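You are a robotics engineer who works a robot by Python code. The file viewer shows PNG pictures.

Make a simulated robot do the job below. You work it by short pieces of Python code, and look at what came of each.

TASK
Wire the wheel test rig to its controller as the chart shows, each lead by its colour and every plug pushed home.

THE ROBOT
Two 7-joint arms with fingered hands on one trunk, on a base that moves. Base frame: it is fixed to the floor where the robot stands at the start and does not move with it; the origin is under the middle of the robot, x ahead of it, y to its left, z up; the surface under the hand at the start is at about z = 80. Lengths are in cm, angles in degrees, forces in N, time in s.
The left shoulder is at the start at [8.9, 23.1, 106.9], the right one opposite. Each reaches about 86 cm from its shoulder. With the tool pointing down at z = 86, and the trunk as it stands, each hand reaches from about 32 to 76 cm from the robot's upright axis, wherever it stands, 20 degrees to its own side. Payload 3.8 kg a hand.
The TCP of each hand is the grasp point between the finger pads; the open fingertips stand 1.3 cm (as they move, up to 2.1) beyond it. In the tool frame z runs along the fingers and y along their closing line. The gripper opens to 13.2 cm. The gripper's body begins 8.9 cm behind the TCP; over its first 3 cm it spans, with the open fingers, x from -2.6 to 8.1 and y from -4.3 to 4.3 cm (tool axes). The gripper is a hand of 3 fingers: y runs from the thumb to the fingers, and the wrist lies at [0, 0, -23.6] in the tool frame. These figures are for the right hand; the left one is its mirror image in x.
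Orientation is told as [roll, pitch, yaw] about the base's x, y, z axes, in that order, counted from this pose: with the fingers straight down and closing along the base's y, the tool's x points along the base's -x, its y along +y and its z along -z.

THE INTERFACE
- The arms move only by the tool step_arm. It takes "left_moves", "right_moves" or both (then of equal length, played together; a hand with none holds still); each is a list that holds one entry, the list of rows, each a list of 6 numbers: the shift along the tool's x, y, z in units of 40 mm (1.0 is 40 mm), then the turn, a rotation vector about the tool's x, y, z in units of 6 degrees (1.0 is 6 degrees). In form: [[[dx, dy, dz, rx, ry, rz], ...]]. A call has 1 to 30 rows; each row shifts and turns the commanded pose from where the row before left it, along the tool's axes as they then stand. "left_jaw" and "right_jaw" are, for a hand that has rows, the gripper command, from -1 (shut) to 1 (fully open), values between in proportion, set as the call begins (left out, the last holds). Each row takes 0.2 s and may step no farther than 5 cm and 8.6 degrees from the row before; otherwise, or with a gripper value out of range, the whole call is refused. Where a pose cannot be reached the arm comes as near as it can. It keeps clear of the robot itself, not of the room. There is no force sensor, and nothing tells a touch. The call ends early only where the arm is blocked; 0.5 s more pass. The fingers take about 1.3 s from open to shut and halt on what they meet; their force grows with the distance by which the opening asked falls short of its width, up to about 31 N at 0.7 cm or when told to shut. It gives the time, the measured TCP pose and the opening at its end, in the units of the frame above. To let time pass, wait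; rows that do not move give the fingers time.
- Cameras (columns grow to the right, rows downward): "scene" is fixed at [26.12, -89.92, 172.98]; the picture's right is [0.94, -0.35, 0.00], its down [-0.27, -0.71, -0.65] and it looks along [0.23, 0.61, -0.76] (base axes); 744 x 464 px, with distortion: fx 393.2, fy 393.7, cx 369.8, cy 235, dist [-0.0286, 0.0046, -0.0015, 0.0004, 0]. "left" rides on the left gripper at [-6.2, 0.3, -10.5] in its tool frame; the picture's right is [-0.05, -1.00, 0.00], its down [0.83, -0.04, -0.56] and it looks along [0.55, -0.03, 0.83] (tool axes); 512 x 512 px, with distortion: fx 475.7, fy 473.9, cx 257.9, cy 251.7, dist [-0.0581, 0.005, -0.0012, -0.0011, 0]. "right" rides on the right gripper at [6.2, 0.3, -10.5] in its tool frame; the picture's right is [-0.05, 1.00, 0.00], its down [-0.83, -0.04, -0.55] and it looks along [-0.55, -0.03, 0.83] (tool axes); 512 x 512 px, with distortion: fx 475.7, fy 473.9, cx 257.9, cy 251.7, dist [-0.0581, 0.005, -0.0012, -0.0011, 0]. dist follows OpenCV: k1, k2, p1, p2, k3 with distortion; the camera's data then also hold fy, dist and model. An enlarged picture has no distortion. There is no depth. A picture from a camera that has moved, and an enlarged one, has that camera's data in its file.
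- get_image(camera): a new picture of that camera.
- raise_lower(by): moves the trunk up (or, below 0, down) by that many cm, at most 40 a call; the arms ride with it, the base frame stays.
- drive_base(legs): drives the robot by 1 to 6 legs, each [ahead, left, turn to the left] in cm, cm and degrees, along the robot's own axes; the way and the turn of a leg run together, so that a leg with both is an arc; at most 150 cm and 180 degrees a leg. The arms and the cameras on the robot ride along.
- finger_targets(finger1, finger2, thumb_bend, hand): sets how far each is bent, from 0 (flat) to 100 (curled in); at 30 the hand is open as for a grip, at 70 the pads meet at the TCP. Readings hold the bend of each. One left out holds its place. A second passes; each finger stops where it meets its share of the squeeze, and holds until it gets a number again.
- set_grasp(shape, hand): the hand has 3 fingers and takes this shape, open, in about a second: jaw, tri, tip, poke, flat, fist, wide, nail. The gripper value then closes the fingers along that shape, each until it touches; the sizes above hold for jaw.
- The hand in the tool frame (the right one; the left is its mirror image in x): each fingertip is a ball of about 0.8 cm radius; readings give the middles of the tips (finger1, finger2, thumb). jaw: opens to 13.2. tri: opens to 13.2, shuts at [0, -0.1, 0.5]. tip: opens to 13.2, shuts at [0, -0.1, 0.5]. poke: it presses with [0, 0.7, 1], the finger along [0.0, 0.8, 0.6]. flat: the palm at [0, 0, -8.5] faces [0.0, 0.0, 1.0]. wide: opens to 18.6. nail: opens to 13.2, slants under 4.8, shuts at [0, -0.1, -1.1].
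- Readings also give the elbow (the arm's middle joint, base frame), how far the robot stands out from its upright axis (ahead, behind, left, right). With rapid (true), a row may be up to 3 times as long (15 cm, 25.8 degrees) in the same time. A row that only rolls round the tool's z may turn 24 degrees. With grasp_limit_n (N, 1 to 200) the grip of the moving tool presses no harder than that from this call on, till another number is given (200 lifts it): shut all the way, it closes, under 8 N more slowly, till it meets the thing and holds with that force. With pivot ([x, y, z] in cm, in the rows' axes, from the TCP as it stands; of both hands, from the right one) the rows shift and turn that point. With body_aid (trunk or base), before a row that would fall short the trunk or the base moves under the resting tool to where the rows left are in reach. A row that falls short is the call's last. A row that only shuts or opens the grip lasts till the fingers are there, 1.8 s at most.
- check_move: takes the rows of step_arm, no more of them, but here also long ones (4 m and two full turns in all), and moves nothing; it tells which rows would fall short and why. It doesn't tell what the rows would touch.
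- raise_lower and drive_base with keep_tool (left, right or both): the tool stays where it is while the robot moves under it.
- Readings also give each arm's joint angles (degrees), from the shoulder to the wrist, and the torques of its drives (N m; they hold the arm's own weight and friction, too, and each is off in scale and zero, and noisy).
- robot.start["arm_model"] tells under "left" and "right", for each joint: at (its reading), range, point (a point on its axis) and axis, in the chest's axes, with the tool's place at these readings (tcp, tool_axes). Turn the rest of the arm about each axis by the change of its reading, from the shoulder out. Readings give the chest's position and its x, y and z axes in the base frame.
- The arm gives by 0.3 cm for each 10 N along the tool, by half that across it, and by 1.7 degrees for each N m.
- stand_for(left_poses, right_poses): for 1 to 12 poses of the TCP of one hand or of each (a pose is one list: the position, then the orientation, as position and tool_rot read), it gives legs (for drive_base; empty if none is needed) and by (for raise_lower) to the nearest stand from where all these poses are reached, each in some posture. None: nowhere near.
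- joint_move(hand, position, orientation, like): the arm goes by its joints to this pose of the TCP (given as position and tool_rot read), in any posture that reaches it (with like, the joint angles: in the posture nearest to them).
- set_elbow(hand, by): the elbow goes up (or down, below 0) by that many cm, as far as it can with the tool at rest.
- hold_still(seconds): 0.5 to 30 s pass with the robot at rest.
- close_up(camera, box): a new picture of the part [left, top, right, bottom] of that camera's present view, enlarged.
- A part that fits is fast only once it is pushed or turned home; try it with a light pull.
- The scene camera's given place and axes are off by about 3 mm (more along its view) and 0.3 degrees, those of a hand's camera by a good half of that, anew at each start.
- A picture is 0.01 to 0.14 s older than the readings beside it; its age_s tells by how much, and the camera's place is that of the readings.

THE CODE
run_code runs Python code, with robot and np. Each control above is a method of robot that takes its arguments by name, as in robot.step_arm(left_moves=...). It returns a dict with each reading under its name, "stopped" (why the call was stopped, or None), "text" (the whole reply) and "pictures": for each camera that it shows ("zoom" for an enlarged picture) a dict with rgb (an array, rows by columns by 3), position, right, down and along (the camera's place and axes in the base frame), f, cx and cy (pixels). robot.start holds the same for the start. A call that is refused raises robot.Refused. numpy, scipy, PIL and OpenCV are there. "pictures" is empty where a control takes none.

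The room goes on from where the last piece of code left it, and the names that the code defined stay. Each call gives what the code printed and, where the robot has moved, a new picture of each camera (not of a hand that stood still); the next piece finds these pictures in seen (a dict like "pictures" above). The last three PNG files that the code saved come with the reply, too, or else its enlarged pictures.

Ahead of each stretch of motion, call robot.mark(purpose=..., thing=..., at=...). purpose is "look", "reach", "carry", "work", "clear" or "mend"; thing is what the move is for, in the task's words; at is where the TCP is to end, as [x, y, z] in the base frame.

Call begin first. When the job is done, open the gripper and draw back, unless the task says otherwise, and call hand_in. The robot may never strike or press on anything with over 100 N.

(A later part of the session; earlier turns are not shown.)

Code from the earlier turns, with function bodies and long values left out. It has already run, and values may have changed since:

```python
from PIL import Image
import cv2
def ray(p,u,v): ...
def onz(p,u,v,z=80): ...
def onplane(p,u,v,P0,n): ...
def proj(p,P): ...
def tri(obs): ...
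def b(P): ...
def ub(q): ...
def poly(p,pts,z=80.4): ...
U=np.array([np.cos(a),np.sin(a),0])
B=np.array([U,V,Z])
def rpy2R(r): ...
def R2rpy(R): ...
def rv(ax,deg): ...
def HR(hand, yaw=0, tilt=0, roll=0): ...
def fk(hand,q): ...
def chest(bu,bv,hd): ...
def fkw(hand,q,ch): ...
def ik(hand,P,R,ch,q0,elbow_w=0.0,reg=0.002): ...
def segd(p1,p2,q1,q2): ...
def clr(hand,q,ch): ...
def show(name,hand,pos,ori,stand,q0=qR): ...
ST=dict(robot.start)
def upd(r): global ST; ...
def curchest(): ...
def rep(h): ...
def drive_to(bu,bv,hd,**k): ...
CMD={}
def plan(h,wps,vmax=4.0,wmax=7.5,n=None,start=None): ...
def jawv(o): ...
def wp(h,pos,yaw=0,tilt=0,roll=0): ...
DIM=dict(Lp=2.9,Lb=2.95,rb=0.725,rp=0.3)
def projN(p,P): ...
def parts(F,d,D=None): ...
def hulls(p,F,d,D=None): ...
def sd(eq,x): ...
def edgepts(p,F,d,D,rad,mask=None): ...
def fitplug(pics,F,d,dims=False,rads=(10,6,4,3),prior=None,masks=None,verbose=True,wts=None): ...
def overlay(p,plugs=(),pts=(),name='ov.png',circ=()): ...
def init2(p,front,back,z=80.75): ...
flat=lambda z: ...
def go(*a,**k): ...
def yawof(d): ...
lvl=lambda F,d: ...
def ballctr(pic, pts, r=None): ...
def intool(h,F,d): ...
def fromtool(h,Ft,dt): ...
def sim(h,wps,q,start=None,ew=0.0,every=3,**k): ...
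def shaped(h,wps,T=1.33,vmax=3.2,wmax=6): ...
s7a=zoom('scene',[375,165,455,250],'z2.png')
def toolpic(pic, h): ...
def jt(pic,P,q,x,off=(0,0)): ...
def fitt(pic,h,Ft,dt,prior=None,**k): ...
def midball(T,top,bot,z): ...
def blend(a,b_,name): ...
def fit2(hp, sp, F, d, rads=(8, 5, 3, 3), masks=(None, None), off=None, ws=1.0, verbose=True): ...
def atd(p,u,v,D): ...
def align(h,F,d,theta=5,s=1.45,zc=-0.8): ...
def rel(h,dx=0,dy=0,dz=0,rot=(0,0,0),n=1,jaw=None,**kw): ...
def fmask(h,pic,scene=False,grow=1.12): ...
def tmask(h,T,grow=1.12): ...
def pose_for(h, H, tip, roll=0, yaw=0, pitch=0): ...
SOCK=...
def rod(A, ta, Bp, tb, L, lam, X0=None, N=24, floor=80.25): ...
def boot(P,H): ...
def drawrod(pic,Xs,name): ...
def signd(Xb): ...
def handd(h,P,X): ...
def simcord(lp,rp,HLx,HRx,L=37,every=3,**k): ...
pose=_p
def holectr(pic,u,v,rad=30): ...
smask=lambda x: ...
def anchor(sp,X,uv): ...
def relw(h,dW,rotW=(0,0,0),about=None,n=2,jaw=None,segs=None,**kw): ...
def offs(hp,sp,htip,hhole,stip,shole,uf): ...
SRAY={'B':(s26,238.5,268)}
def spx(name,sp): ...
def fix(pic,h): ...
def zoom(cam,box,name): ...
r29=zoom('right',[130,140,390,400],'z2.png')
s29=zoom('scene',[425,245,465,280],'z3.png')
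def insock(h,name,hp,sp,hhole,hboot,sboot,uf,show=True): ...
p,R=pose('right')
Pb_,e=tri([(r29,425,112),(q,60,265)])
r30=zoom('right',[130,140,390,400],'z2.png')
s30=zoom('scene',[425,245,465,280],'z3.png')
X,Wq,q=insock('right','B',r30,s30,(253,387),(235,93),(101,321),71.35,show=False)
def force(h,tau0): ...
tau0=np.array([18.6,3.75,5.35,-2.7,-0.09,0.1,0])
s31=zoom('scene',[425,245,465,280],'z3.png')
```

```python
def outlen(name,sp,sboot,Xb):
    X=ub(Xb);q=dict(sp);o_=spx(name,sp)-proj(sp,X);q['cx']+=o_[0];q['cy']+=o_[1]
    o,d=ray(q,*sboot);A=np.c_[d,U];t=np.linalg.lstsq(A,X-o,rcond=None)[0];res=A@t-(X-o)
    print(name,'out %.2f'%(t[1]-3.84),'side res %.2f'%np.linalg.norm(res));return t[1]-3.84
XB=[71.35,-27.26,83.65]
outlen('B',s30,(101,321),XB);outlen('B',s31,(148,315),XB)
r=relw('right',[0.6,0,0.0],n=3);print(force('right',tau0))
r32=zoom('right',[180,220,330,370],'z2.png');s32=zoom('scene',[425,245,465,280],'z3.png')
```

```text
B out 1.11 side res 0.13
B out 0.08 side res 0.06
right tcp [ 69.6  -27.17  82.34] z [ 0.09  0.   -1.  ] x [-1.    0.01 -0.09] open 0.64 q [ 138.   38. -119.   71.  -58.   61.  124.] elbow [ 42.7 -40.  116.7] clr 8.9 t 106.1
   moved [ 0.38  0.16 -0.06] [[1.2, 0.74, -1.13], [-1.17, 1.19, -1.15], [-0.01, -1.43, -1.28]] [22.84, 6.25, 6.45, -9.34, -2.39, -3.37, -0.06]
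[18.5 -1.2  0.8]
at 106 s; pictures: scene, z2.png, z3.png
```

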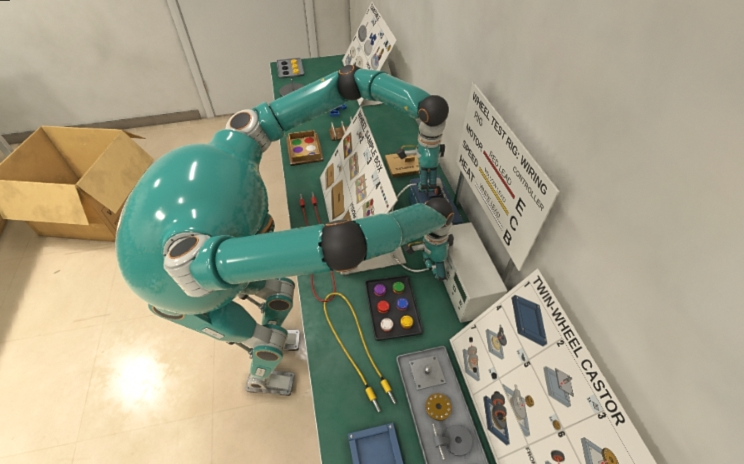

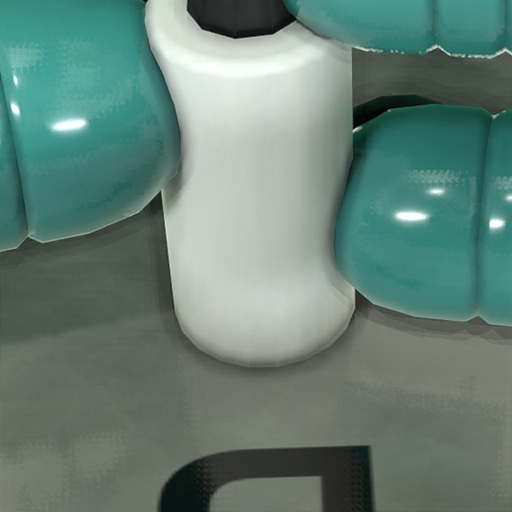

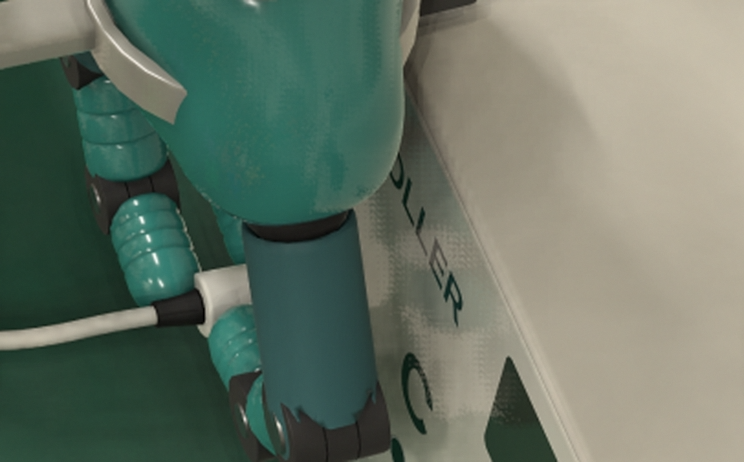

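```python
outlen('B',s32,(156.5,315),XB)
r=relw('right',[-0.7,0,0.0],n=3);print(force('right',tau0))
r33=zoom('right',[180,220,330,370],'z2.png');s33=zoom('scene',[425,245,465,280],'z3.png')
```

```text
B out -0.10 side res 0.02
right tcp [ 69.48 -27.21  82.46] z [ 0.1  0.  -1. ] x [-1.    0.01 -0.1 ] open 0.59 q [ 138.   38. -119.   73.  -58.   60.  125.] elbow [ 42.6 -40.3 117. ] clr 8.7 t 107.2
   moved [-0.13 -0.05  0.12] [[1.2, 0.74, -1.13], [-1.17, 1.19, -1.15], [-0.01, -1.43, -1.28]] [21.2, 4.97, 6.25, -4.95, -0.6, -0.6, -0.07]
[ 3.7 -0.5  3.6]
at 107 s; pictures: scene, z2.png, z3.png
```

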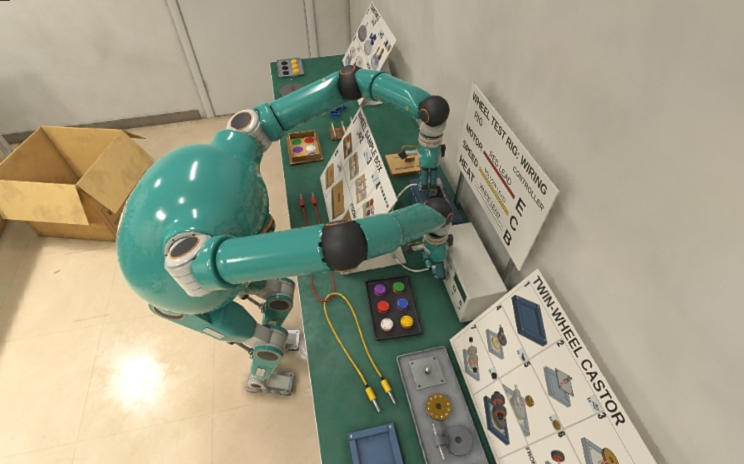

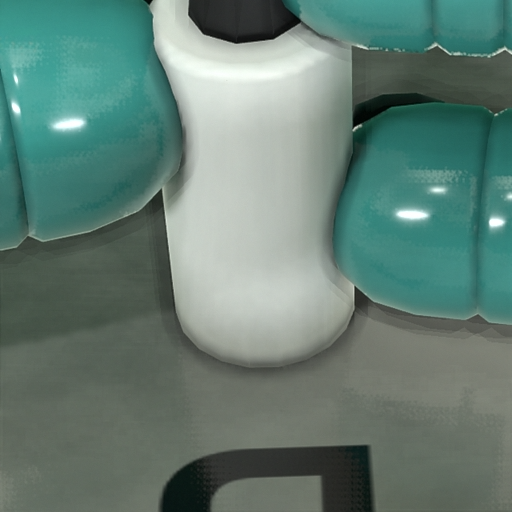

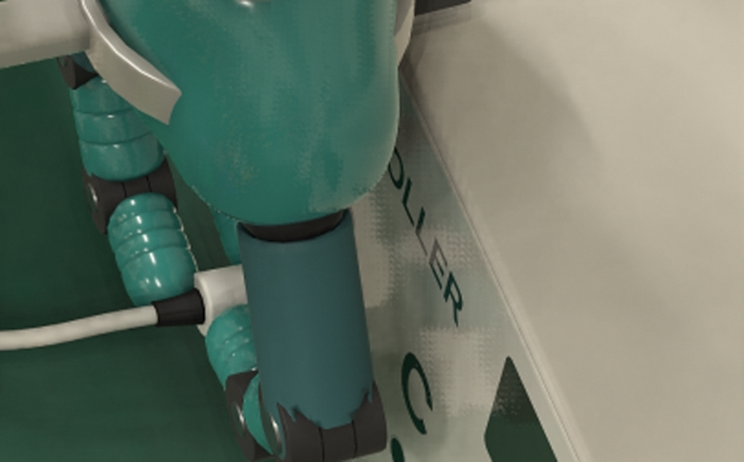

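```python
r=relw('right',[-0.35,0,-0.04],n=2);print(force('right',tau0))
r34=zoom('right',[180,220,330,370],'z2.png');s34=zoom('scene',[425,245,465,280],'z3.png')
```

```text
right tcp [ 69.44 -27.22  82.45] z [ 0.1   0.   -0.99] x [-0.99  0.01 -0.1 ] open 0.59 q [ 138.   39. -119.   73.  -58.   60.  126.] elbow [ 42.6 -40.6 117.3] clr 8.7 t 107.7
   moved [-0.04 -0.   -0.01] [[1.2, 0.74, -1.13], [-1.17, 1.19, -1.15], [-0.01, -1.43, -1.28]] [19.63, 5.01, 4.83, -2.01, 0.01, 0.48, 0.03]
[-2.  -1.1  2.4]
at 108 s; pictures: scene, z2.png, z3.png
```

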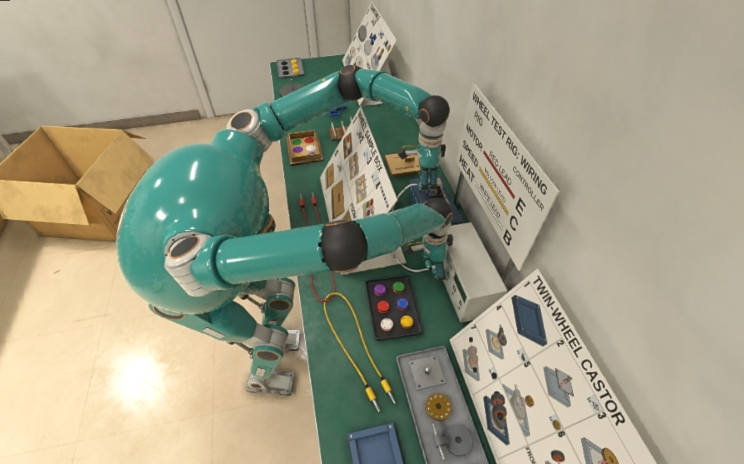

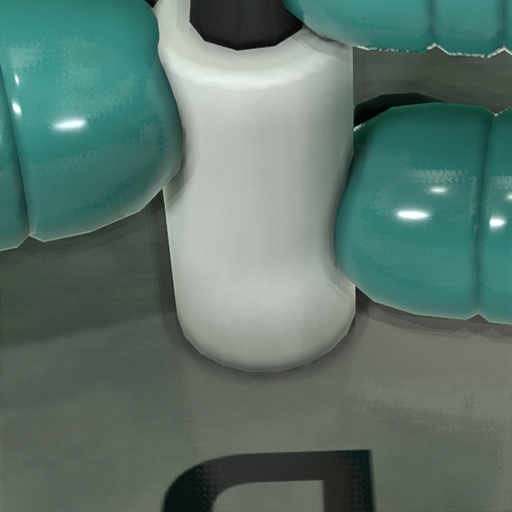

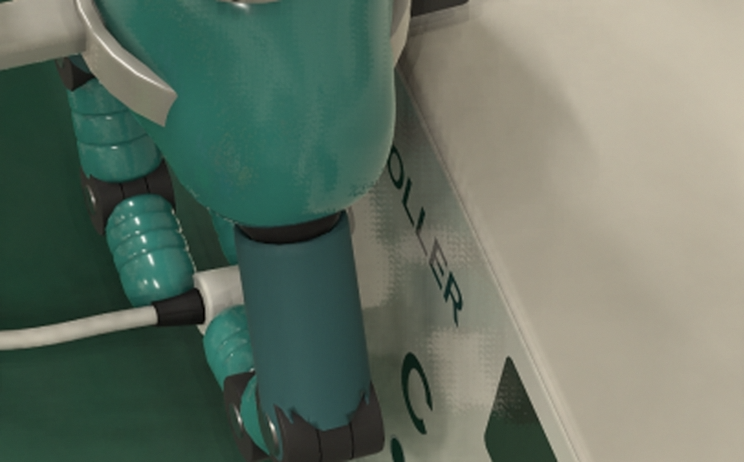

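```python
robot.mark(purpose='clear',thing='white plug in B',at=ub([52,-52,100]).tolist())
r=relw('right',[0.1,0,0],n=1,jaw=jawv(2.6))
r=go(right=[wp('right',[68.5,-27.6,86.5],0,6),wp('right',[64,-34,95],-15,4),wp('right',[55,-48,98],-55,0)],vmax=3.2)
l35=zoom('left',[130,140,390,400],'z1.png');l35b=zoom('left',[120,30,500,150],'z2.png');s35=zoom('scene',[400,185,460,250],'z3.png')
```

```text
right tcp [ 69.42 -27.26  82.31] z [ 0.1  0.  -1. ] x [-1.    0.01 -0.1 ] open 1.62 q [ 138.   39. -119.   73.  -58.   60.  126.] elbow [ 42.5 -40.5 116.8] clr 8.7 t 108.4
   moved [-0.01 -0.04 -0.14] [[1.22, 1.71, -1.02], [-1.2, 1.8, -1.03], [-0.02, -2.1, -1.18]] [19.49, 4.84, 5.27, -2.39, -0.07, 0.03, 0.03]
right tcp [ 55.04 -47.9   98.17] z [ 0.01  0.   -1.  ] x [-0.58  0.82 -0.  ] open 2.66 q [ 154.   79. -117.   92.  -61.   86.  165.] elbow [ 26.  -55.5 122.3] clr 27.1 t 111.5
   err [0.04 0.1  0.17] [ 0.07 -0.44  0.1 ]
at 111 s; pictures: scene, right, z1.png, z2.png, z3.png
```

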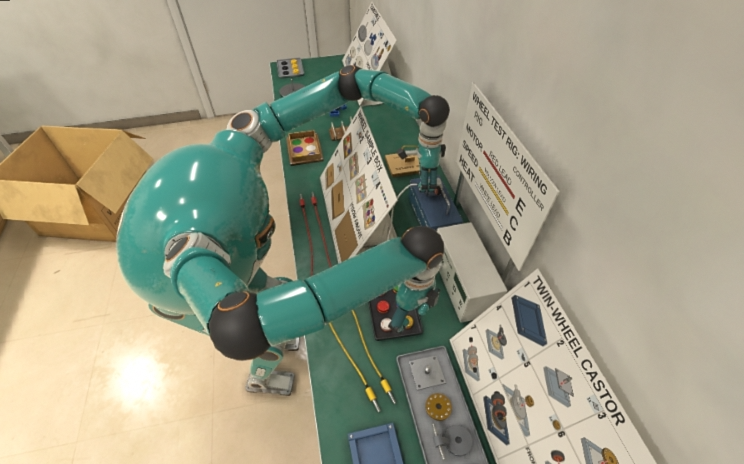

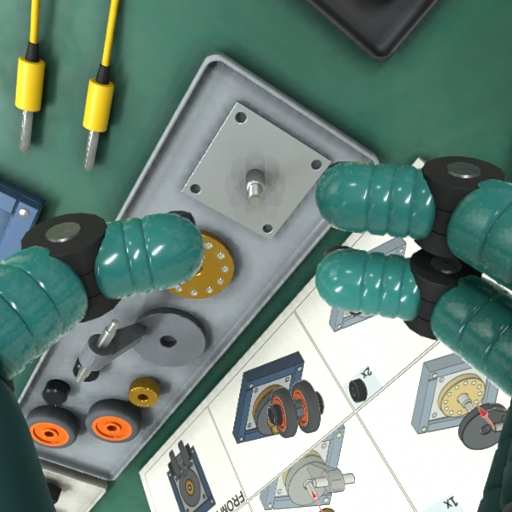

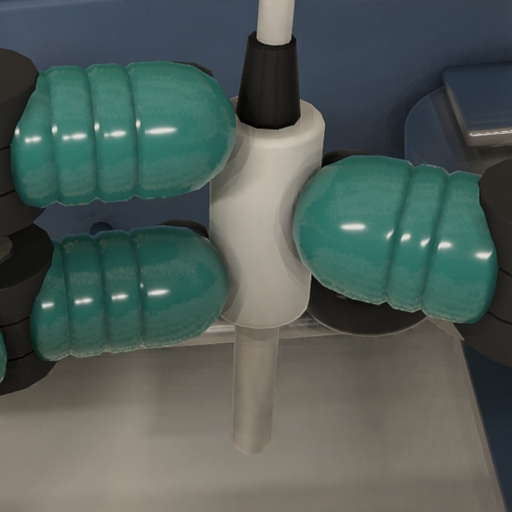

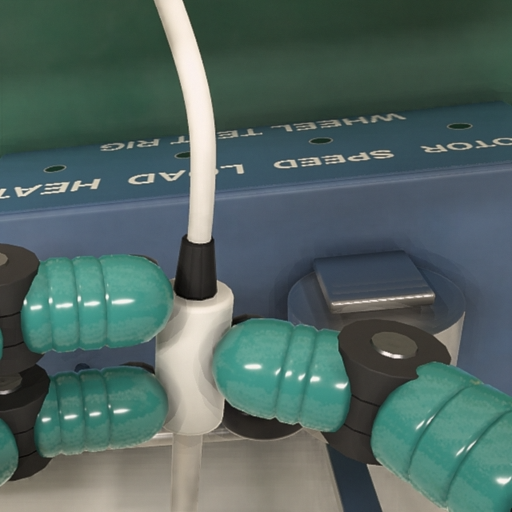

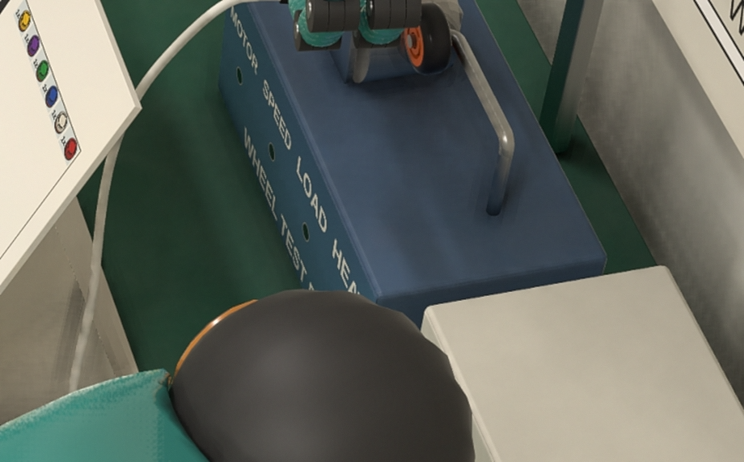

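```python
print(ST['left_opening'],ST['left_fingertips'])
def scal(sp,o=(4.4,0.3)):
    q=dict(sp);q['cx']=sp['cx']+o[0]*sp['f']/1000;q['cy']=sp['cy']+o[1]*sp['f']/1000;return q
q=scal(s35)
print('post',b(onz(q,494,211,88.2)),'corner',b(onz(q,378,303,88.2)),'motor',b(onz(q,358,82,88.2)))
print('L: motor plate',b(onz(l35b,314,257,88.1)),b(onz(l35b,412,252,88.1)),'edge',b(onz(l35b,10,218,88.1)),b(onz(l35b,500,165,88.1)))
print('post L',b(onz(l35,101,228,88.1)))
for n,hq,sq in [('MOTOR',(459,126.5),(239,75)),('SPEED',(321,140.5),(271.5,151.5)),('LOAD',(186,155),(305.5,231))]:
    X,e=tri([(l35b,*hq),(q,*sq)]);print(n,b(X),e);SRAY[n]=(s35,*sq)
SRAY['HEAT']=(s7a,430,351)
X,e=tri([(l35b,56,168.5),(scal(s7a),430,351)]);print('HEAT',b(X),e)
T=toolpic(l35,'left');F0=onz(T,262,300,-0.4)
HL_,T=fitt(l35,'left',F0,[1,0.0,0.05],rads=(8,5,3,3),masks=[tmask('left',T)]);overlay(T,[HL_],name='z2.png')
```

```text
0.6 [[-1.19, 1.2, -0.97], [1.17, 1.13, -1.01], [0.0, -1.38, -1.1]]
post [ 77.88 -12.85  88.2 ] corner [ 71.46 -16.6   88.2 ] motor [74.88 -4.14 88.2 ]
L: motor plate [74.41 -4.32 88.1 ] [74.61 -1.1  88.1 ] edge [ 71.89 -14.04  88.1 ] [72.01  1.34 88.1 ]
post L [ 77.89 -12.96  88.1 ]
MOTOR [71.67  1.47 84.18] [0.14, 0.14]
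SPEED [71.67 -3.36 83.94] [0.11, 0.11]
LOAD [71.63 -8.31 83.88] [0.1, 0.1]
HEAT [ 71.61 -13.27  83.67] [0.09, 0.09]
tool F [ 1.63 -0.14 -0.56] d [1.0, -0.017, 0.017]
at 111 s; pictures: z2.png
```

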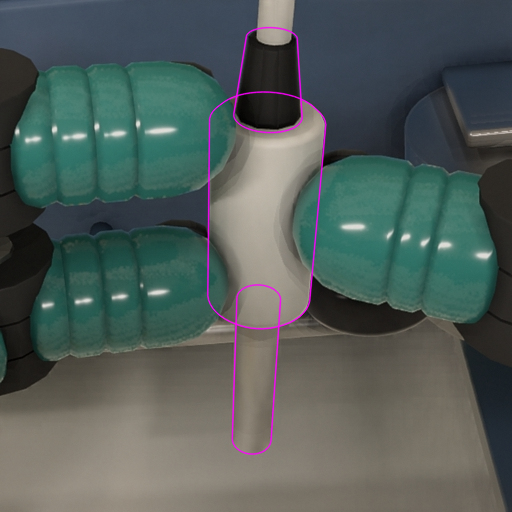

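```python
robot.mark(purpose='mend',thing='white plug in the left fingers',at=ub([72.7,-10.6,87.9]).tolist())
tauL=np.array(ST['left_joint torques'])
r=go(left=[wp('left',[72.5,-10.5,90.5],-2,0),wp('left',[72.7,-10.6,88.6],0,0)],right=[wp('right',[47,-55,99],-60,0)],vmax=2.0)
tauL=np.array(ST['left_joint torques'])
r=relw('left',[0,0,-0.75],n=3);print(force('left',tauL))
l36=zoom('left',[130,140,390,400],'z1.png');s36=zoom('scene',[405,180,455,225],'z3.png')
```

```text
left tcp [ 72.63 -10.49  88.74] z [-0.  0. -1.] x [ 1.  0. -0.] open 0.59 q [124.  49. -84.  73. -78.  89. 156.] elbow [ 58.1  15.5 112.3] clr 6.0 t 113.5
   err [-0.07  0.11  0.14] [ 0.2  0.1 -0. ]
right tcp [ 46.98 -55.06  99.02] z [ 0. -0. -1.] x [-0.5   0.87 -0.  ] open 2.66 q [ 151.   97. -108.  100.  -69.   96.  165.] elbow [ 18.  -59.8 117.8] clr 36.3 t 113.5
   err [-0.02 -0.06  0.02] [-0.09 -0.05 -0.  ]
left tcp [ 72.8 -10.6  88.3] z [-0.  0. -1.] x [ 1.  0. -0.] open 0.63 q [124.  49. -84.  73. -78.  89. 156.] elbow [ 57.7  15.3 111.9] clr 5.7 t 114.3
   moved [ 0.16 -0.11 -0.44] [[-1.25, 1.04, -1.11], [1.19, 1.04, -1.05], [0.0, -1.38, -1.1]] [15.34, 3.82, 4.65, -0.2, 0.37, -0.01, 0.01]
[-1.8 -1.3 -6.4]
at 114 s; pictures: scene, right, left, z1.png, z3.png
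```

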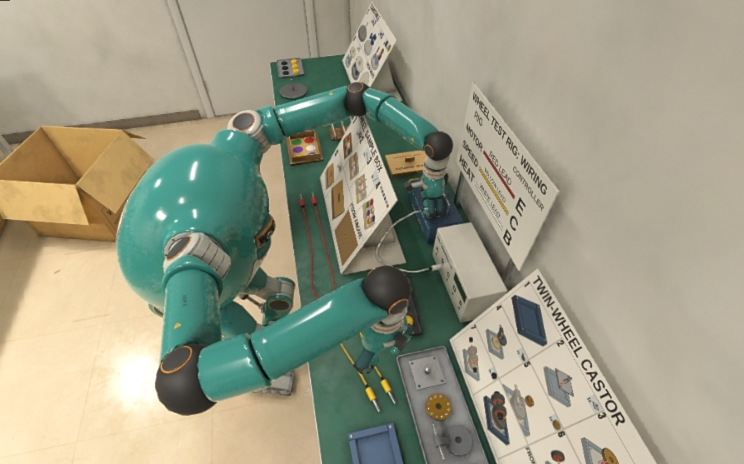

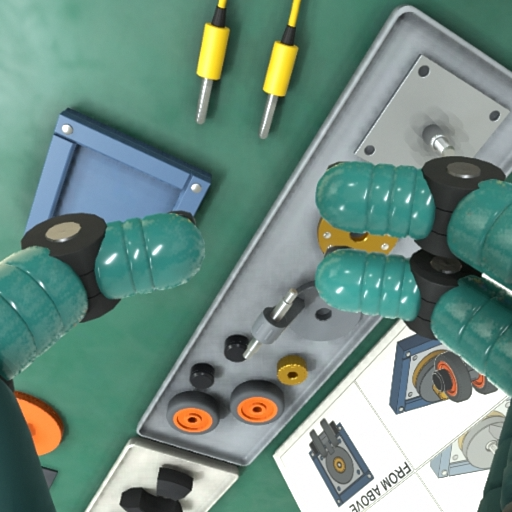

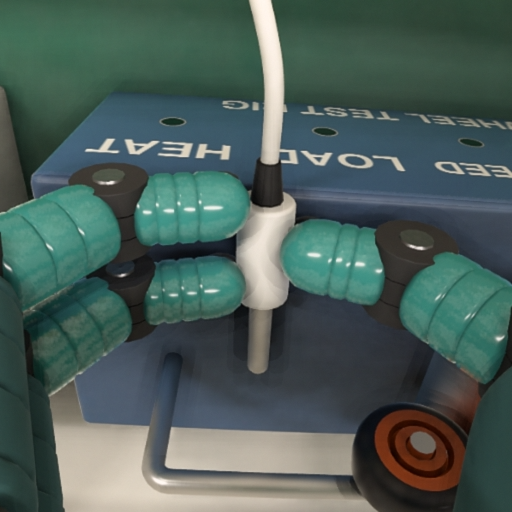

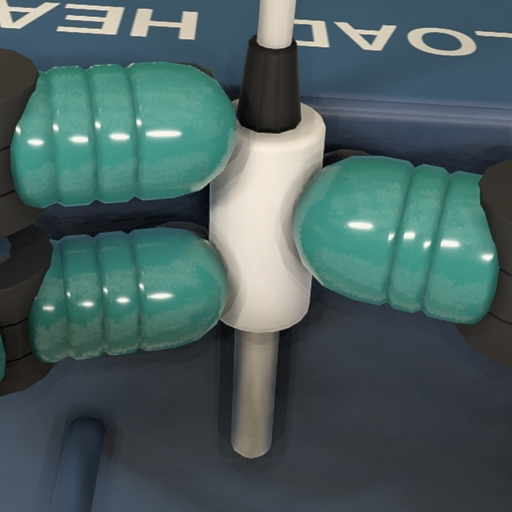

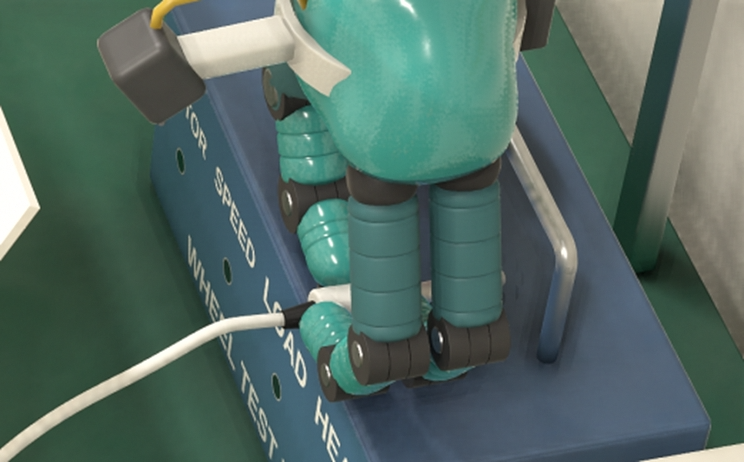

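```python
r=rel('left',jaw=-1,grasp_limit_n=1.2,n=3);print(force('left',tauL),ST['left_fingertips'])
l37=zoom('left',[130,140,390,400],'z1.png');blend(l36,l37,'z2.png')
```

```text
left tcp [ 72.81 -10.62  88.3 ] z [-0.  0. -1.] x [ 1.  0. -0.] open 0.66 q [124.  49. -84.  73. -78.  89. 156.] elbow [ 57.7  15.3 111.9] clr 5.7 t 115.3
[-0.7 -0.3 -5.1] [[-1.25, 1.04, -1.11], [1.19, 1.04, -1.05], [0.0, -1.38, -1.1]]
at 115 s; pictures: scene, z1.png, z2.png
```

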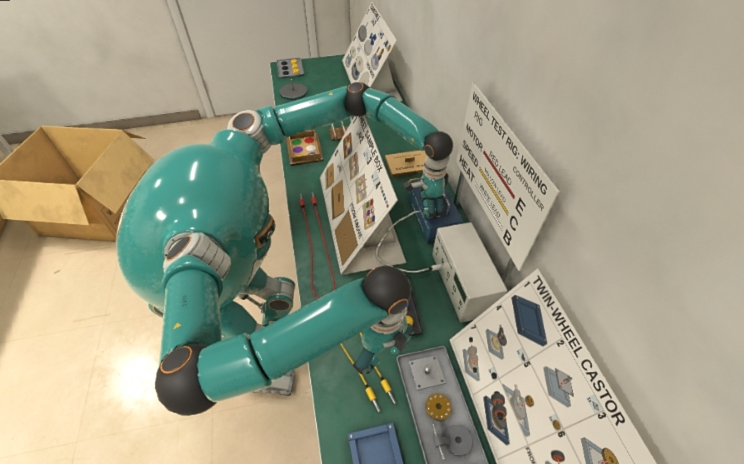

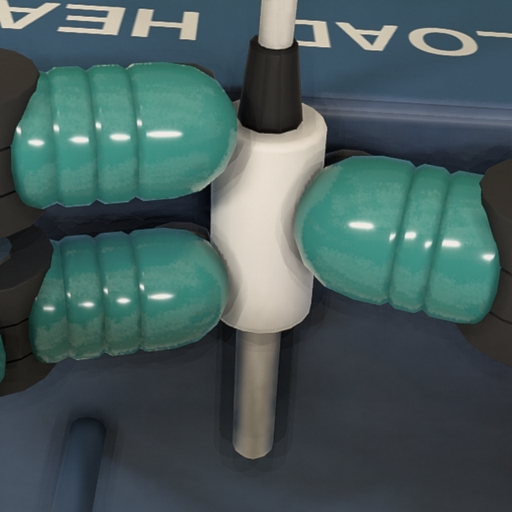

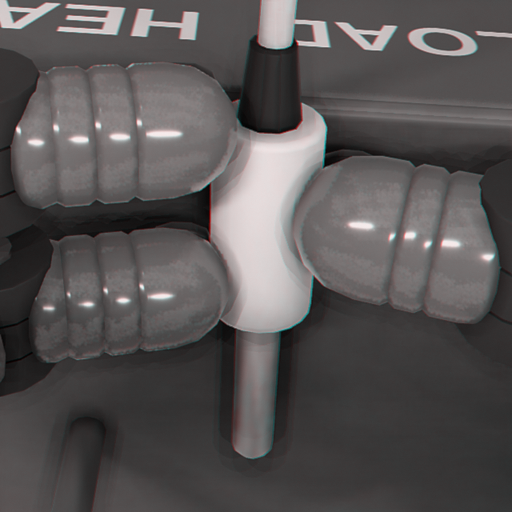

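```python
r=rel('left',jaw=jawv(1.2),grasp_limit_n=6);print(force('left',tauL),ST['left_fingertips'])
l38=zoom('left',[130,140,390,400],'z1.png');blend(l36,l38,'z2.png')
```

```text
left tcp [ 72.92 -10.42  87.98] z [-0.  0. -1.] x [ 1.  0. -0.] open 1.06 q [124.  49. -84.  73. -78.  89. 156.] elbow [ 57.8  15.3 111.8] clr 5.6 t 116.1
[-0.1 -0.9 -2.3] [[-1.2, 1.27, -1.07], [1.2, 1.34, -1.11], [-0.05, -1.59, -1.2]]
at 116 s; pictures: scene, left, z1.png, z2.png
```

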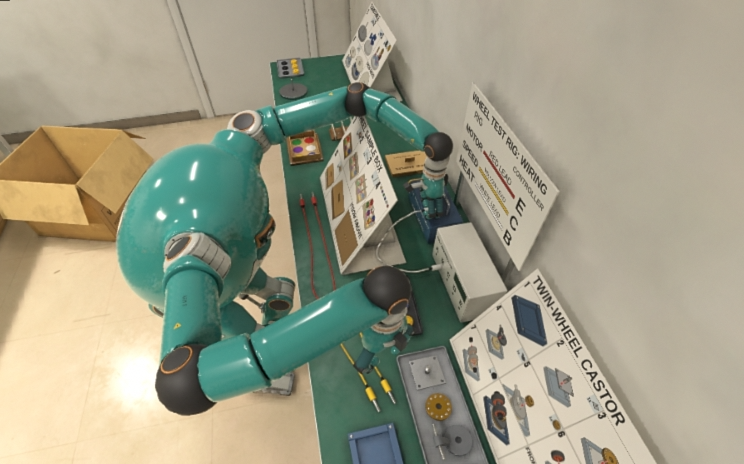

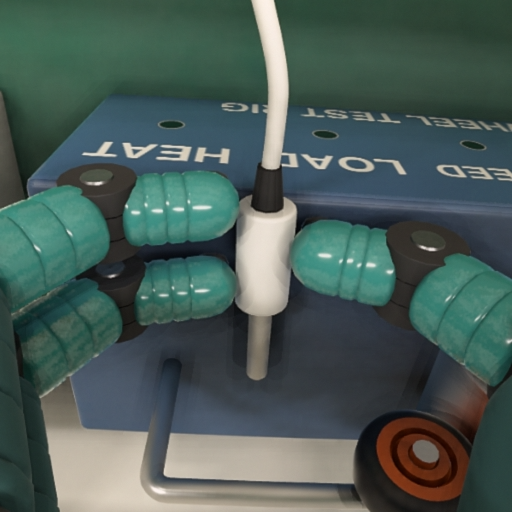

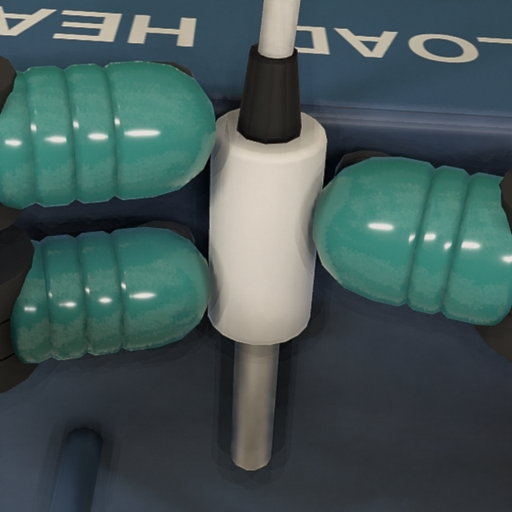

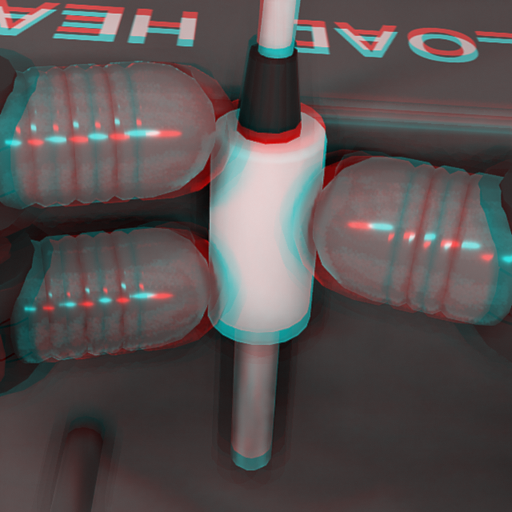

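```python
r=relw('left',[0.05,0,-0.12],n=1);print(force('left',tauL))
r=rel('left',jaw=-1,grasp_limit_n=6);print(ST['left_fingertips'])
robot.mark(purpose='carry',thing='white plug to rig socket HEAT',at=ub([66.3,-13,83]).tolist())
r=relw('left',[-0.8,0,2.2],segs=[[0,0,0.9]],n=3)
r=upd(robot.set_elbow(hand='left',by=14));rep('left');print(r['text'][:300])
l39=zoom('left',[130,140,390,400],'z1.png');blend(l38,l39,'z2.png')
```

```text
left tcp [ 72.8  -10.53  87.92] z [-0.  0. -1.] x [ 1.  0. -0.] open 1.15 q [124.  49. -84.  73. -78.  89. 156.] elbow [ 58.3  15.4 111.9] clr 5.5 t 117.0
   moved [-0.12 -0.12 -0.06] [[-1.2, 1.27, -1.07], [1.2, 1.34, -1.11], [-0.02, -1.67, -1.15]] [17.57, 5.37, 5.63, -1.35, -0.1, 0.06, -0.05]
[-0.  -0.2 -2. ]
left tcp [ 72.8  -10.52  87.91] z [-0.  0. -1.] x [ 1.  0. -0.] open 0.91 q [124.  49. -84.  73. -78.  89. 156.] elbow [ 58.3  15.4 111.9] clr 5.6 t 117.7
[[-1.2, 1.17, -1.14], [1.24, 1.2, -1.12], [-0.01, -1.49, -1.27]]
left tcp [ 71.92 -10.63  90.01] z [-0.  0. -1.] x [ 1.  0. -0.] open 0.83 q [126.  50. -83.  74. -77.  90. 157.] elbow [ 57.5  15.6 112.9] clr 6.8 t 118.8
   moved [-0.88 -0.11  2.1 ] [[-1.2, 1.17, -1.14], [1.24, 1.2, -1.12], [-0.01, -1.49, -1.27]] [18.51, 5.89, 6.13, -1.06, 0.01, 0.11, 0.02]
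left tcp [ 71.93 -10.62  90.04] z [-0.  0. -1.] x [ 1.  0. -0.] open 0.81 q [ 156.   38. -142.   74.  -30.   64.  137.] elbow [ 51.8   8.9 124.8] clr 12.2 t 120.8
time_s: 120.8
left_position: [70.07, -19.43, 90.04]
left_tool_rot: [-0.2, -0.1, 172.9]
left_opening: 0.81
left_shape: nail
left_bend: [73.0, 72.0, 57.0]
left_fingertips: [[-1.2, 1.17, -1.14], [1.23, 1.19, -0.97], [-0.09, -1.42, -1.2]]
left_joint angles: [155.5, 37.6, -141.8, 73.6, -30.4, 63.6, 137.0
at 121 s; pictures: scene, left, z1.png, z2.png
```

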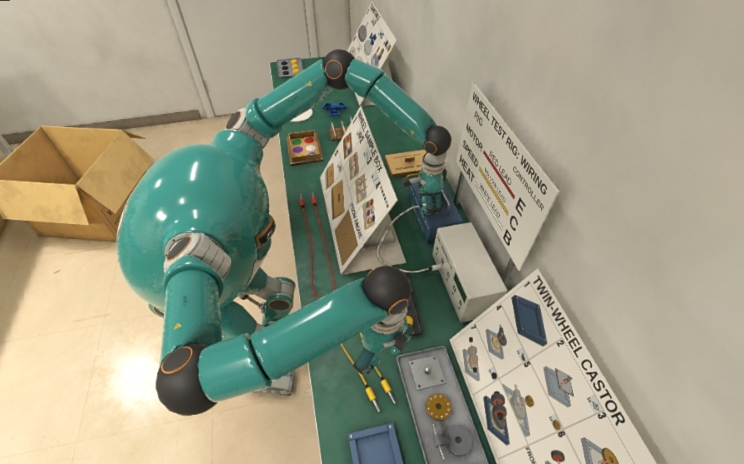

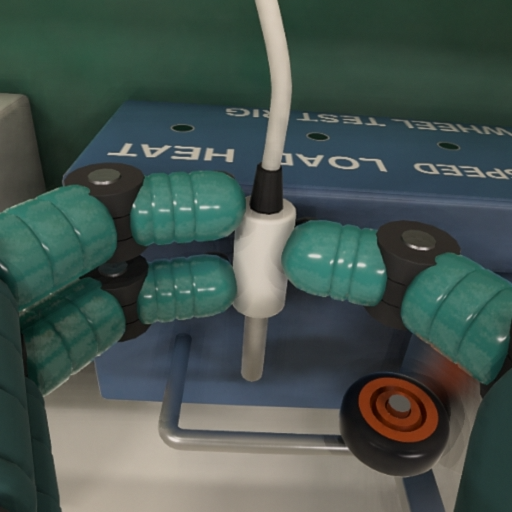

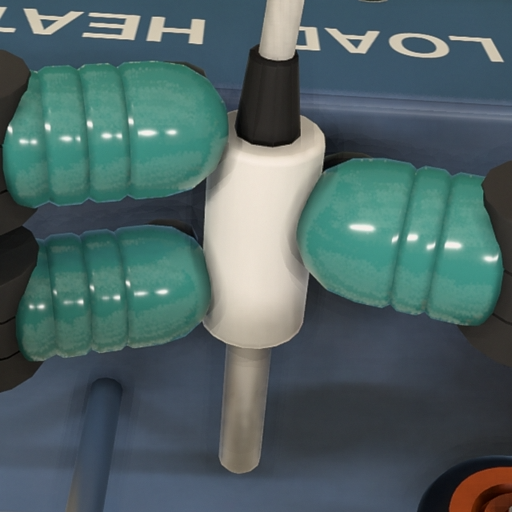

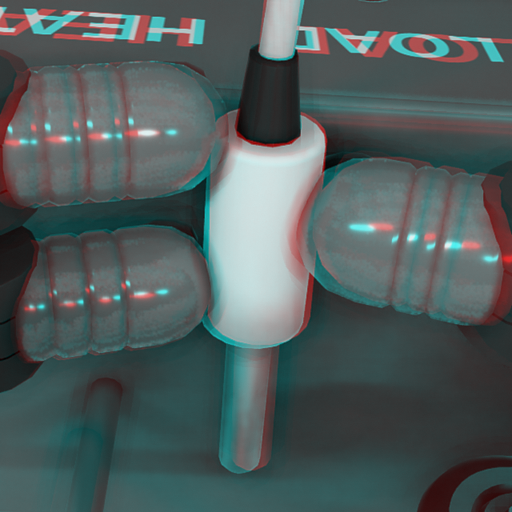

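```python
T=toolpic(l39,'left');F0=onz(T,254,317,-0.8)
HL_,T=fitt(l39,'left',F0,[1,0.03,0.0],rads=(8,5,3,3),masks=[tmask('left',T)]);overlay(T,[HL_],name='z2.png')
SOCK['HEAT']=np.array([71.62,-13.27,83.8])
def gusd(Xb,vg=-13.3):
    # distance to the gusset triangle
    A=np.array([62.7,80.3]);C=np.array([56.6,100.8]);e=(C-A)/np.linalg.norm(C-A);n=np.array([e[1],-e[0]])
    du=np.maximum(0,(Xb[:,[0,2]]-A)@n);return np.hypot(du,np.maximum(0,abs(Xb[:,1]-vg)-0.2)).min()
def campts(h,P):
    p,R=P;s=1 if h=='right' else -1
    c=np.array([[x*s,y+0.3,z] for x,z in((8.6,-12.7),(7.1,-10.5),(7.1,-14.3),(5.3,-12.2)) for y in(-1.5,0,1.5)]);return (p+c@R.T)@B.T
def audit(h,path,**k):
    CMD.clear();rows,tr=plan(h,path,**k);q=np.array(ST[h+'_joint angles']);ch=curchest()
    for i,P in enumerate(tr):
        q,e=ik(h,*P,ch,q,0,0.003);c=campts(h,P)
        print(i,b(P[0]).round(1),'e%.1f'%e,q.round(),'clr %.1f cam-sign %.1f cam-gus %.1f'%(clr(h,q,ch),signd(c)[0],min(gusd(c),gusd(c,12.6))))
Pp=pose_for('left',HL_,SOCK['HEAT']+[-0.9,0,0],roll=-15,pitch=-2)
Pm=pose_for('left',HL_,[70.9,-13.0,88.9],roll=-14,pitch=-5)
path=[Pm,pose_for('left',HL_,[70.6,-13.2,86.5],roll=-15,pitch=-4),Pp]
audit('left',path,vmax=1.4,wmax=3.5)
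_=go(left=path,check=True,vmax=1.4,wmax=3.5)
```

```text
tool F [ 1.6  -0.04 -0.98] d [1.0, 0.013, 0.022]
0 [ 71.3 -10.9  90. ] e0.0 [ 156.   38. -142.   75.  -30.   62.  138.] clr 11.6 cam-sign 4.4 cam-gus 6.5
1 [ 70.1 -11.5  89.9] e0.0 [ 157.   39. -141.   79.  -29.   60.  139.] clr 10.5 cam-sign 3.4 cam-gus 5.5
2 [ 68.6 -12.1  89.7] e0.0 [ 158.   41. -140.   83.  -29.   56.  140.] clr 9.3 cam-sign 2.3 cam-gus 4.2
3 [ 67.5 -12.7  89.3] e0.0 [ 158.   43. -140.   86.  -28.   53.  140.] clr 8.4 cam-sign 1.6 cam-gus 3.3
4 [ 66.7 -13.1  88.8] e0.0 [ 158.   44. -139.   89.  -28.   50.  140.] clr 7.8 cam-sign 1.3 cam-gus 2.6
5 [ 66.3 -13.3  88.3] e0.0 [ 157.   46. -138.   91.  -27.   48.  140.] clr 7.6 cam-sign 1.3 cam-gus 2.3
6 [ 66.1 -13.4  87.1] e0.0 [ 156.   46. -139.   92.  -28.   45.  140.] clr 7.3 cam-sign 1.7 cam-gus 1.7
7 [ 66.  -13.5  85.7] e0.0 [ 155.   46. -139.   93.  -28.   42.  140.] clr 6.9 cam-sign 2.2 cam-gus 1.3
8 [ 66.1 -13.6  84.4] e0.0 [ 155.   45. -140.   94.  -29.   39.  141.] clr 6.0 cam-sign 2.8 cam-gus 1.0
9 [ 66.1 -13.6  83.4] e0.0 [ 154.   44. -141.   95.  -30.   37.  141.] clr 5.3 cam-sign 3.2 cam-gus 0.8
10 [ 66.2 -13.6  83. ] e0.0 [ 154.   44. -141.   95.  -30.   36.  141.] clr 5.1 cam-sign 3.5 cam-gus 0.6
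11 rows
every row is in reach
left fingertips at the last pose, as now bent (base frame): [[62.8, -22.2, 84.4], [65.2, -22.6, 84.3], [64.3, -19.9, 83.8]]
at 121 s; pictures: scene, z2.png
```

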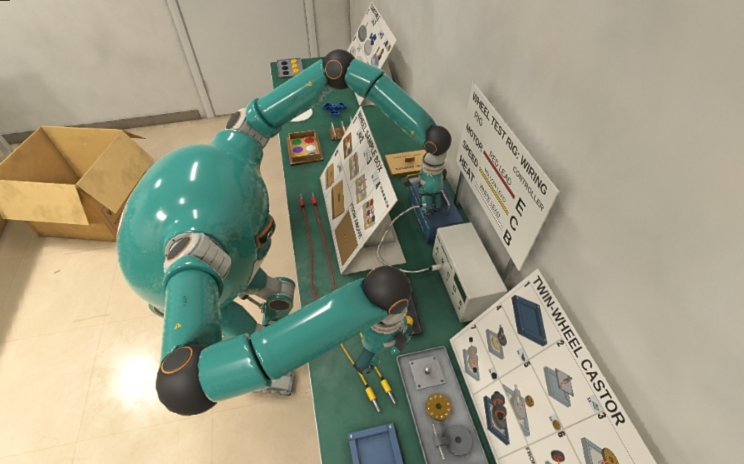

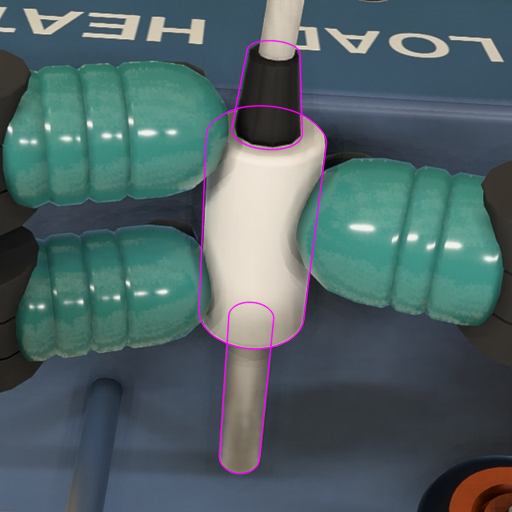

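```python
HL_=(np.array([1.72,-0.04,-0.85]),HL_[1])
path=[pose_for('left',HL_,[70.9,-12.9,89.0],roll=-16,pitch=-6),pose_for('left',HL_,[70.8,-13.2,86.3],roll=-19,pitch=-4.5)]
r=go(left=path,vmax=1.4,wmax=3.5)
if clr('left',np.array(ST['left_joint angles']),curchest())>6.2:
    r=go(left=[pose_for('left',HL_,SOCK['HEAT']+[-0.8,0,0],roll=-19,pitch=-2.5)],vmax=1.0,wmax=3)
l40=zoom('left',[130,160,390,420],'z2.png');s40=zoom('scene',[400,205,440,240],'z3.png');s40w=zoom('scene',[350,130,460,260],'z1.png')
```

```text
left tcp [ 66.14 -13.51  85.87] z [-0.05 -0.32 -0.94] x [ 1.    0.01 -0.06] open 0.82 q [ 147.   54. -126.   95.  -42.   45.  148.] elbow [ 54.6  17.5 121.3] clr 6.7 t 122.9
   err [0.01 0.04 0.02] [-0.02  0.07 -0.3 ]
left tcp [ 66.08 -13.52  83.08] z [-0.02 -0.32 -0.95] x [ 1.    0.02 -0.03] open 0.83 q [ 146.   52. -128.   97.  -45.   39.  151.] elbow [ 54.9  16.6 121.1] clr 4.9 t 123.9
   err [-0.09  0.1  -0.1 ] [0.13 0.17 0.3 ]
at 124 s; pictures: scene, left, z2.png, z3.png, z1.png
```

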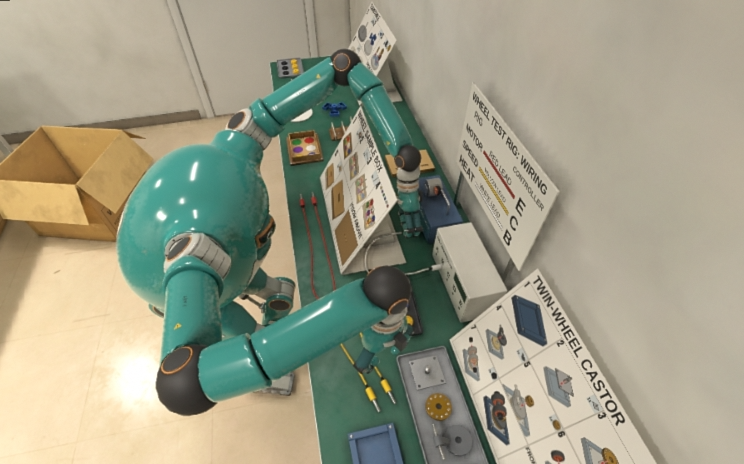

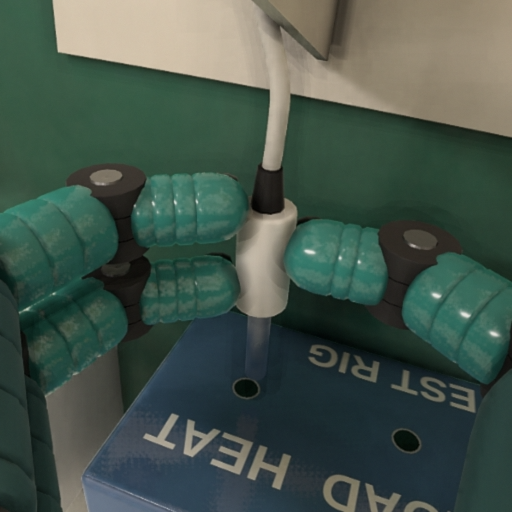

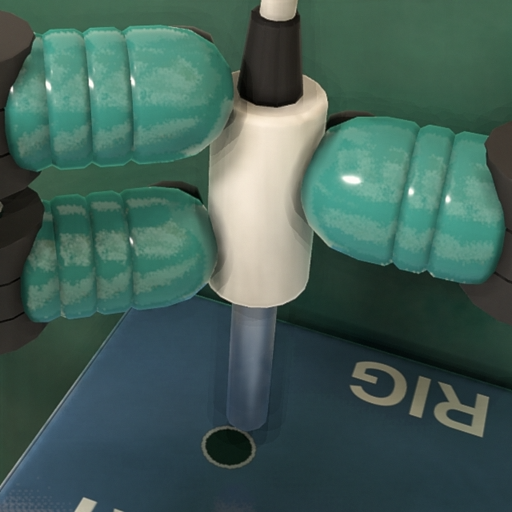

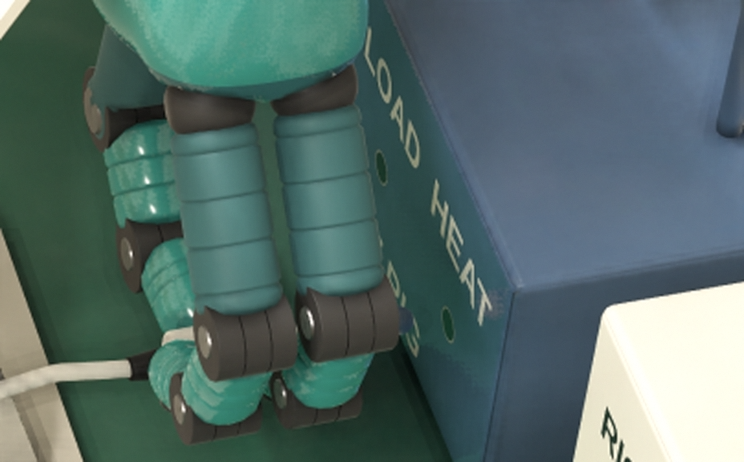

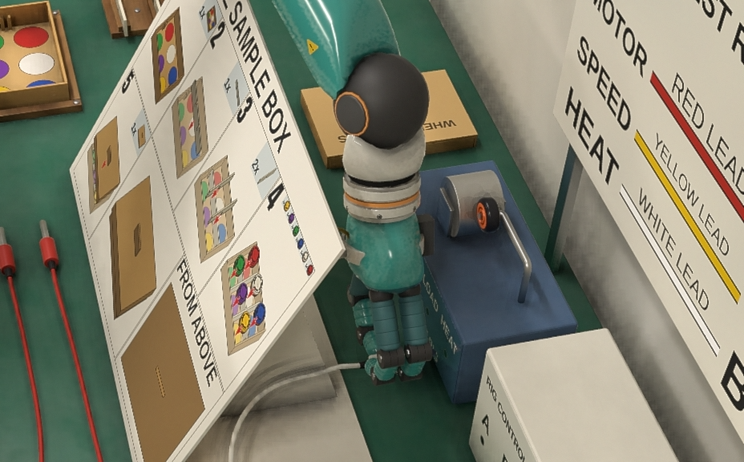

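```python
SRAY['HEAT']=(s40,448,324)
Image.fromarray(cv2.resize(s40['rgb'][270:380,360:480],None,fx=5,fy=5,interpolation=cv2.INTER_CUBIC)).save('z3.png')
def meas(h,hp,sp,htip,hhole,hboot,stip,shole,sboot,uf):
    X=onplane(hp,*hhole,U*uf,U);q=anchor(sp,X,shole);Tt,e=tri([(hp,*htip),(q,*stip)]);Be,e2=tri([(hp,*hboot),(q,*sboot)])
    d=Tt-Be;L_=np.linalg.norm(d);d/=L_;Wq=(Tt-DIM['Lp']*d,d)
    print('hole',b(X),'hole-tip',b(X-Tt),e,e2,'len %.2f'%L_,'yaw %.1f pitch %.1f'%(yawof(d),np.degrees(np.arcsin(d[2]))),'tool',intool(h,*Wq))
    overlay(hp,[Wq],name='z1.png',circ=[(X,0.4)]);overlay(q,[Wq],name='z2.png',circ=[(X,0.4)]);return X,Tt,Wq,q
X,Tt,Wq,q=meas('left',l40,s40,(246.5,417),(229,447),(276,17),(413,321),(448,324),(131,369),71.62)
Lf=fix(seen['left'],'left');print('LOAD',b(onplane(Lf,405.5,441,U*71.62,U)))
```

```text
scene off mrad [3.39 0.04]
hole [ 71.62 -13.38  83.74] hole-tip [ 0.78 -0.24 -0.03] [0.02, 0.02] [0.05, 0.05] len 6.74 yaw 0.9 pitch -2.8 tool (array([ 1.83,  0.02, -0.93]), array([1.  , 0.  , 0.02]))
LOAD [71.62 -8.47 83.84]
at 124 s; pictures: z3.png, z1.png, z2.png
```

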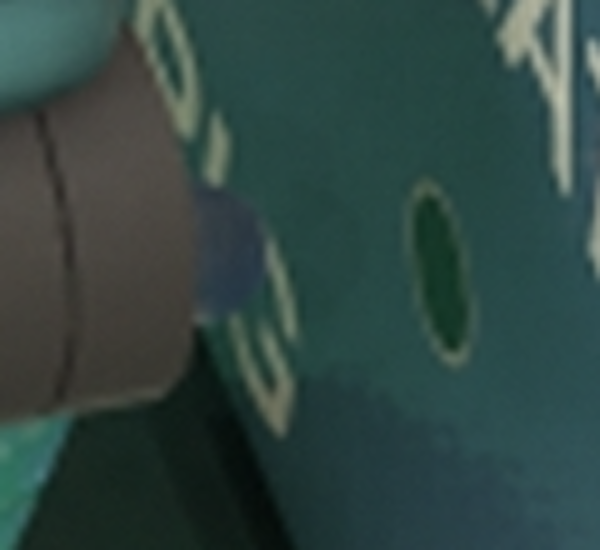

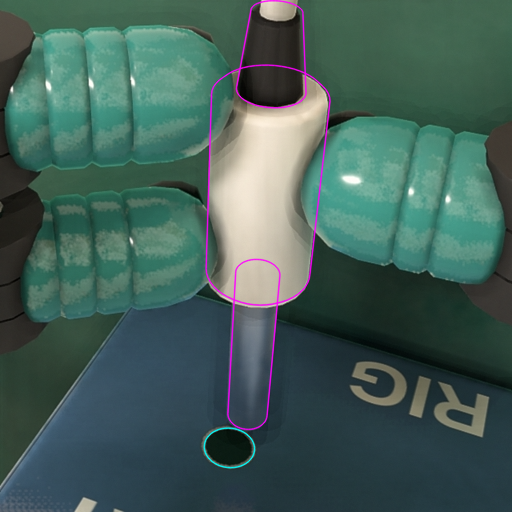

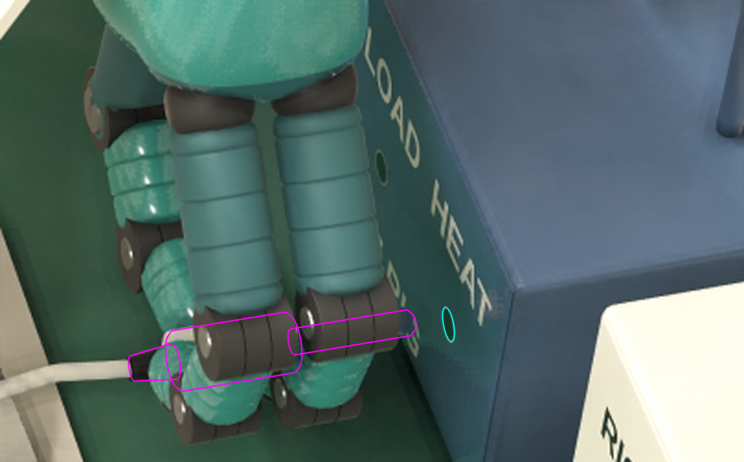

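```python
robot.mark(purpose='work',thing='white plug into rig socket HEAT',at=ub([69.5,-13.5,83]).tolist())
r=relw('left',[0.55,-0.24,-0.03],rotW=(0,-1.5,-0.9),about=Tt,n=2);tauL=np.array(ST['left_joint torques'])
l41=zoom('left',[200,310,320,430],'z2.png');s41=zoom('scene',[400,205,440,240],'z3.png')
```

```text
left tcp [ 66.66 -13.79  83.02] z [ 0.01 -0.32 -0.95] x [1.   0.01 0.  ] open 0.83 q [ 147.   52. -129.   97.  -47.   38.  151.] elbow [ 55.   16.4 120.8] clr 4.9 t 124.8
   moved [ 0.58 -0.27 -0.06] [[-1.2, 1.11, -1.21], [1.23, 1.19, -0.97], [-0.01, -1.55, -1.13]] [15.97, 3.2, 4.59, -3.29, 0.05, -0.22, 0.0]
at 125 s; pictures: scene, left, z2.png, z3.png
```

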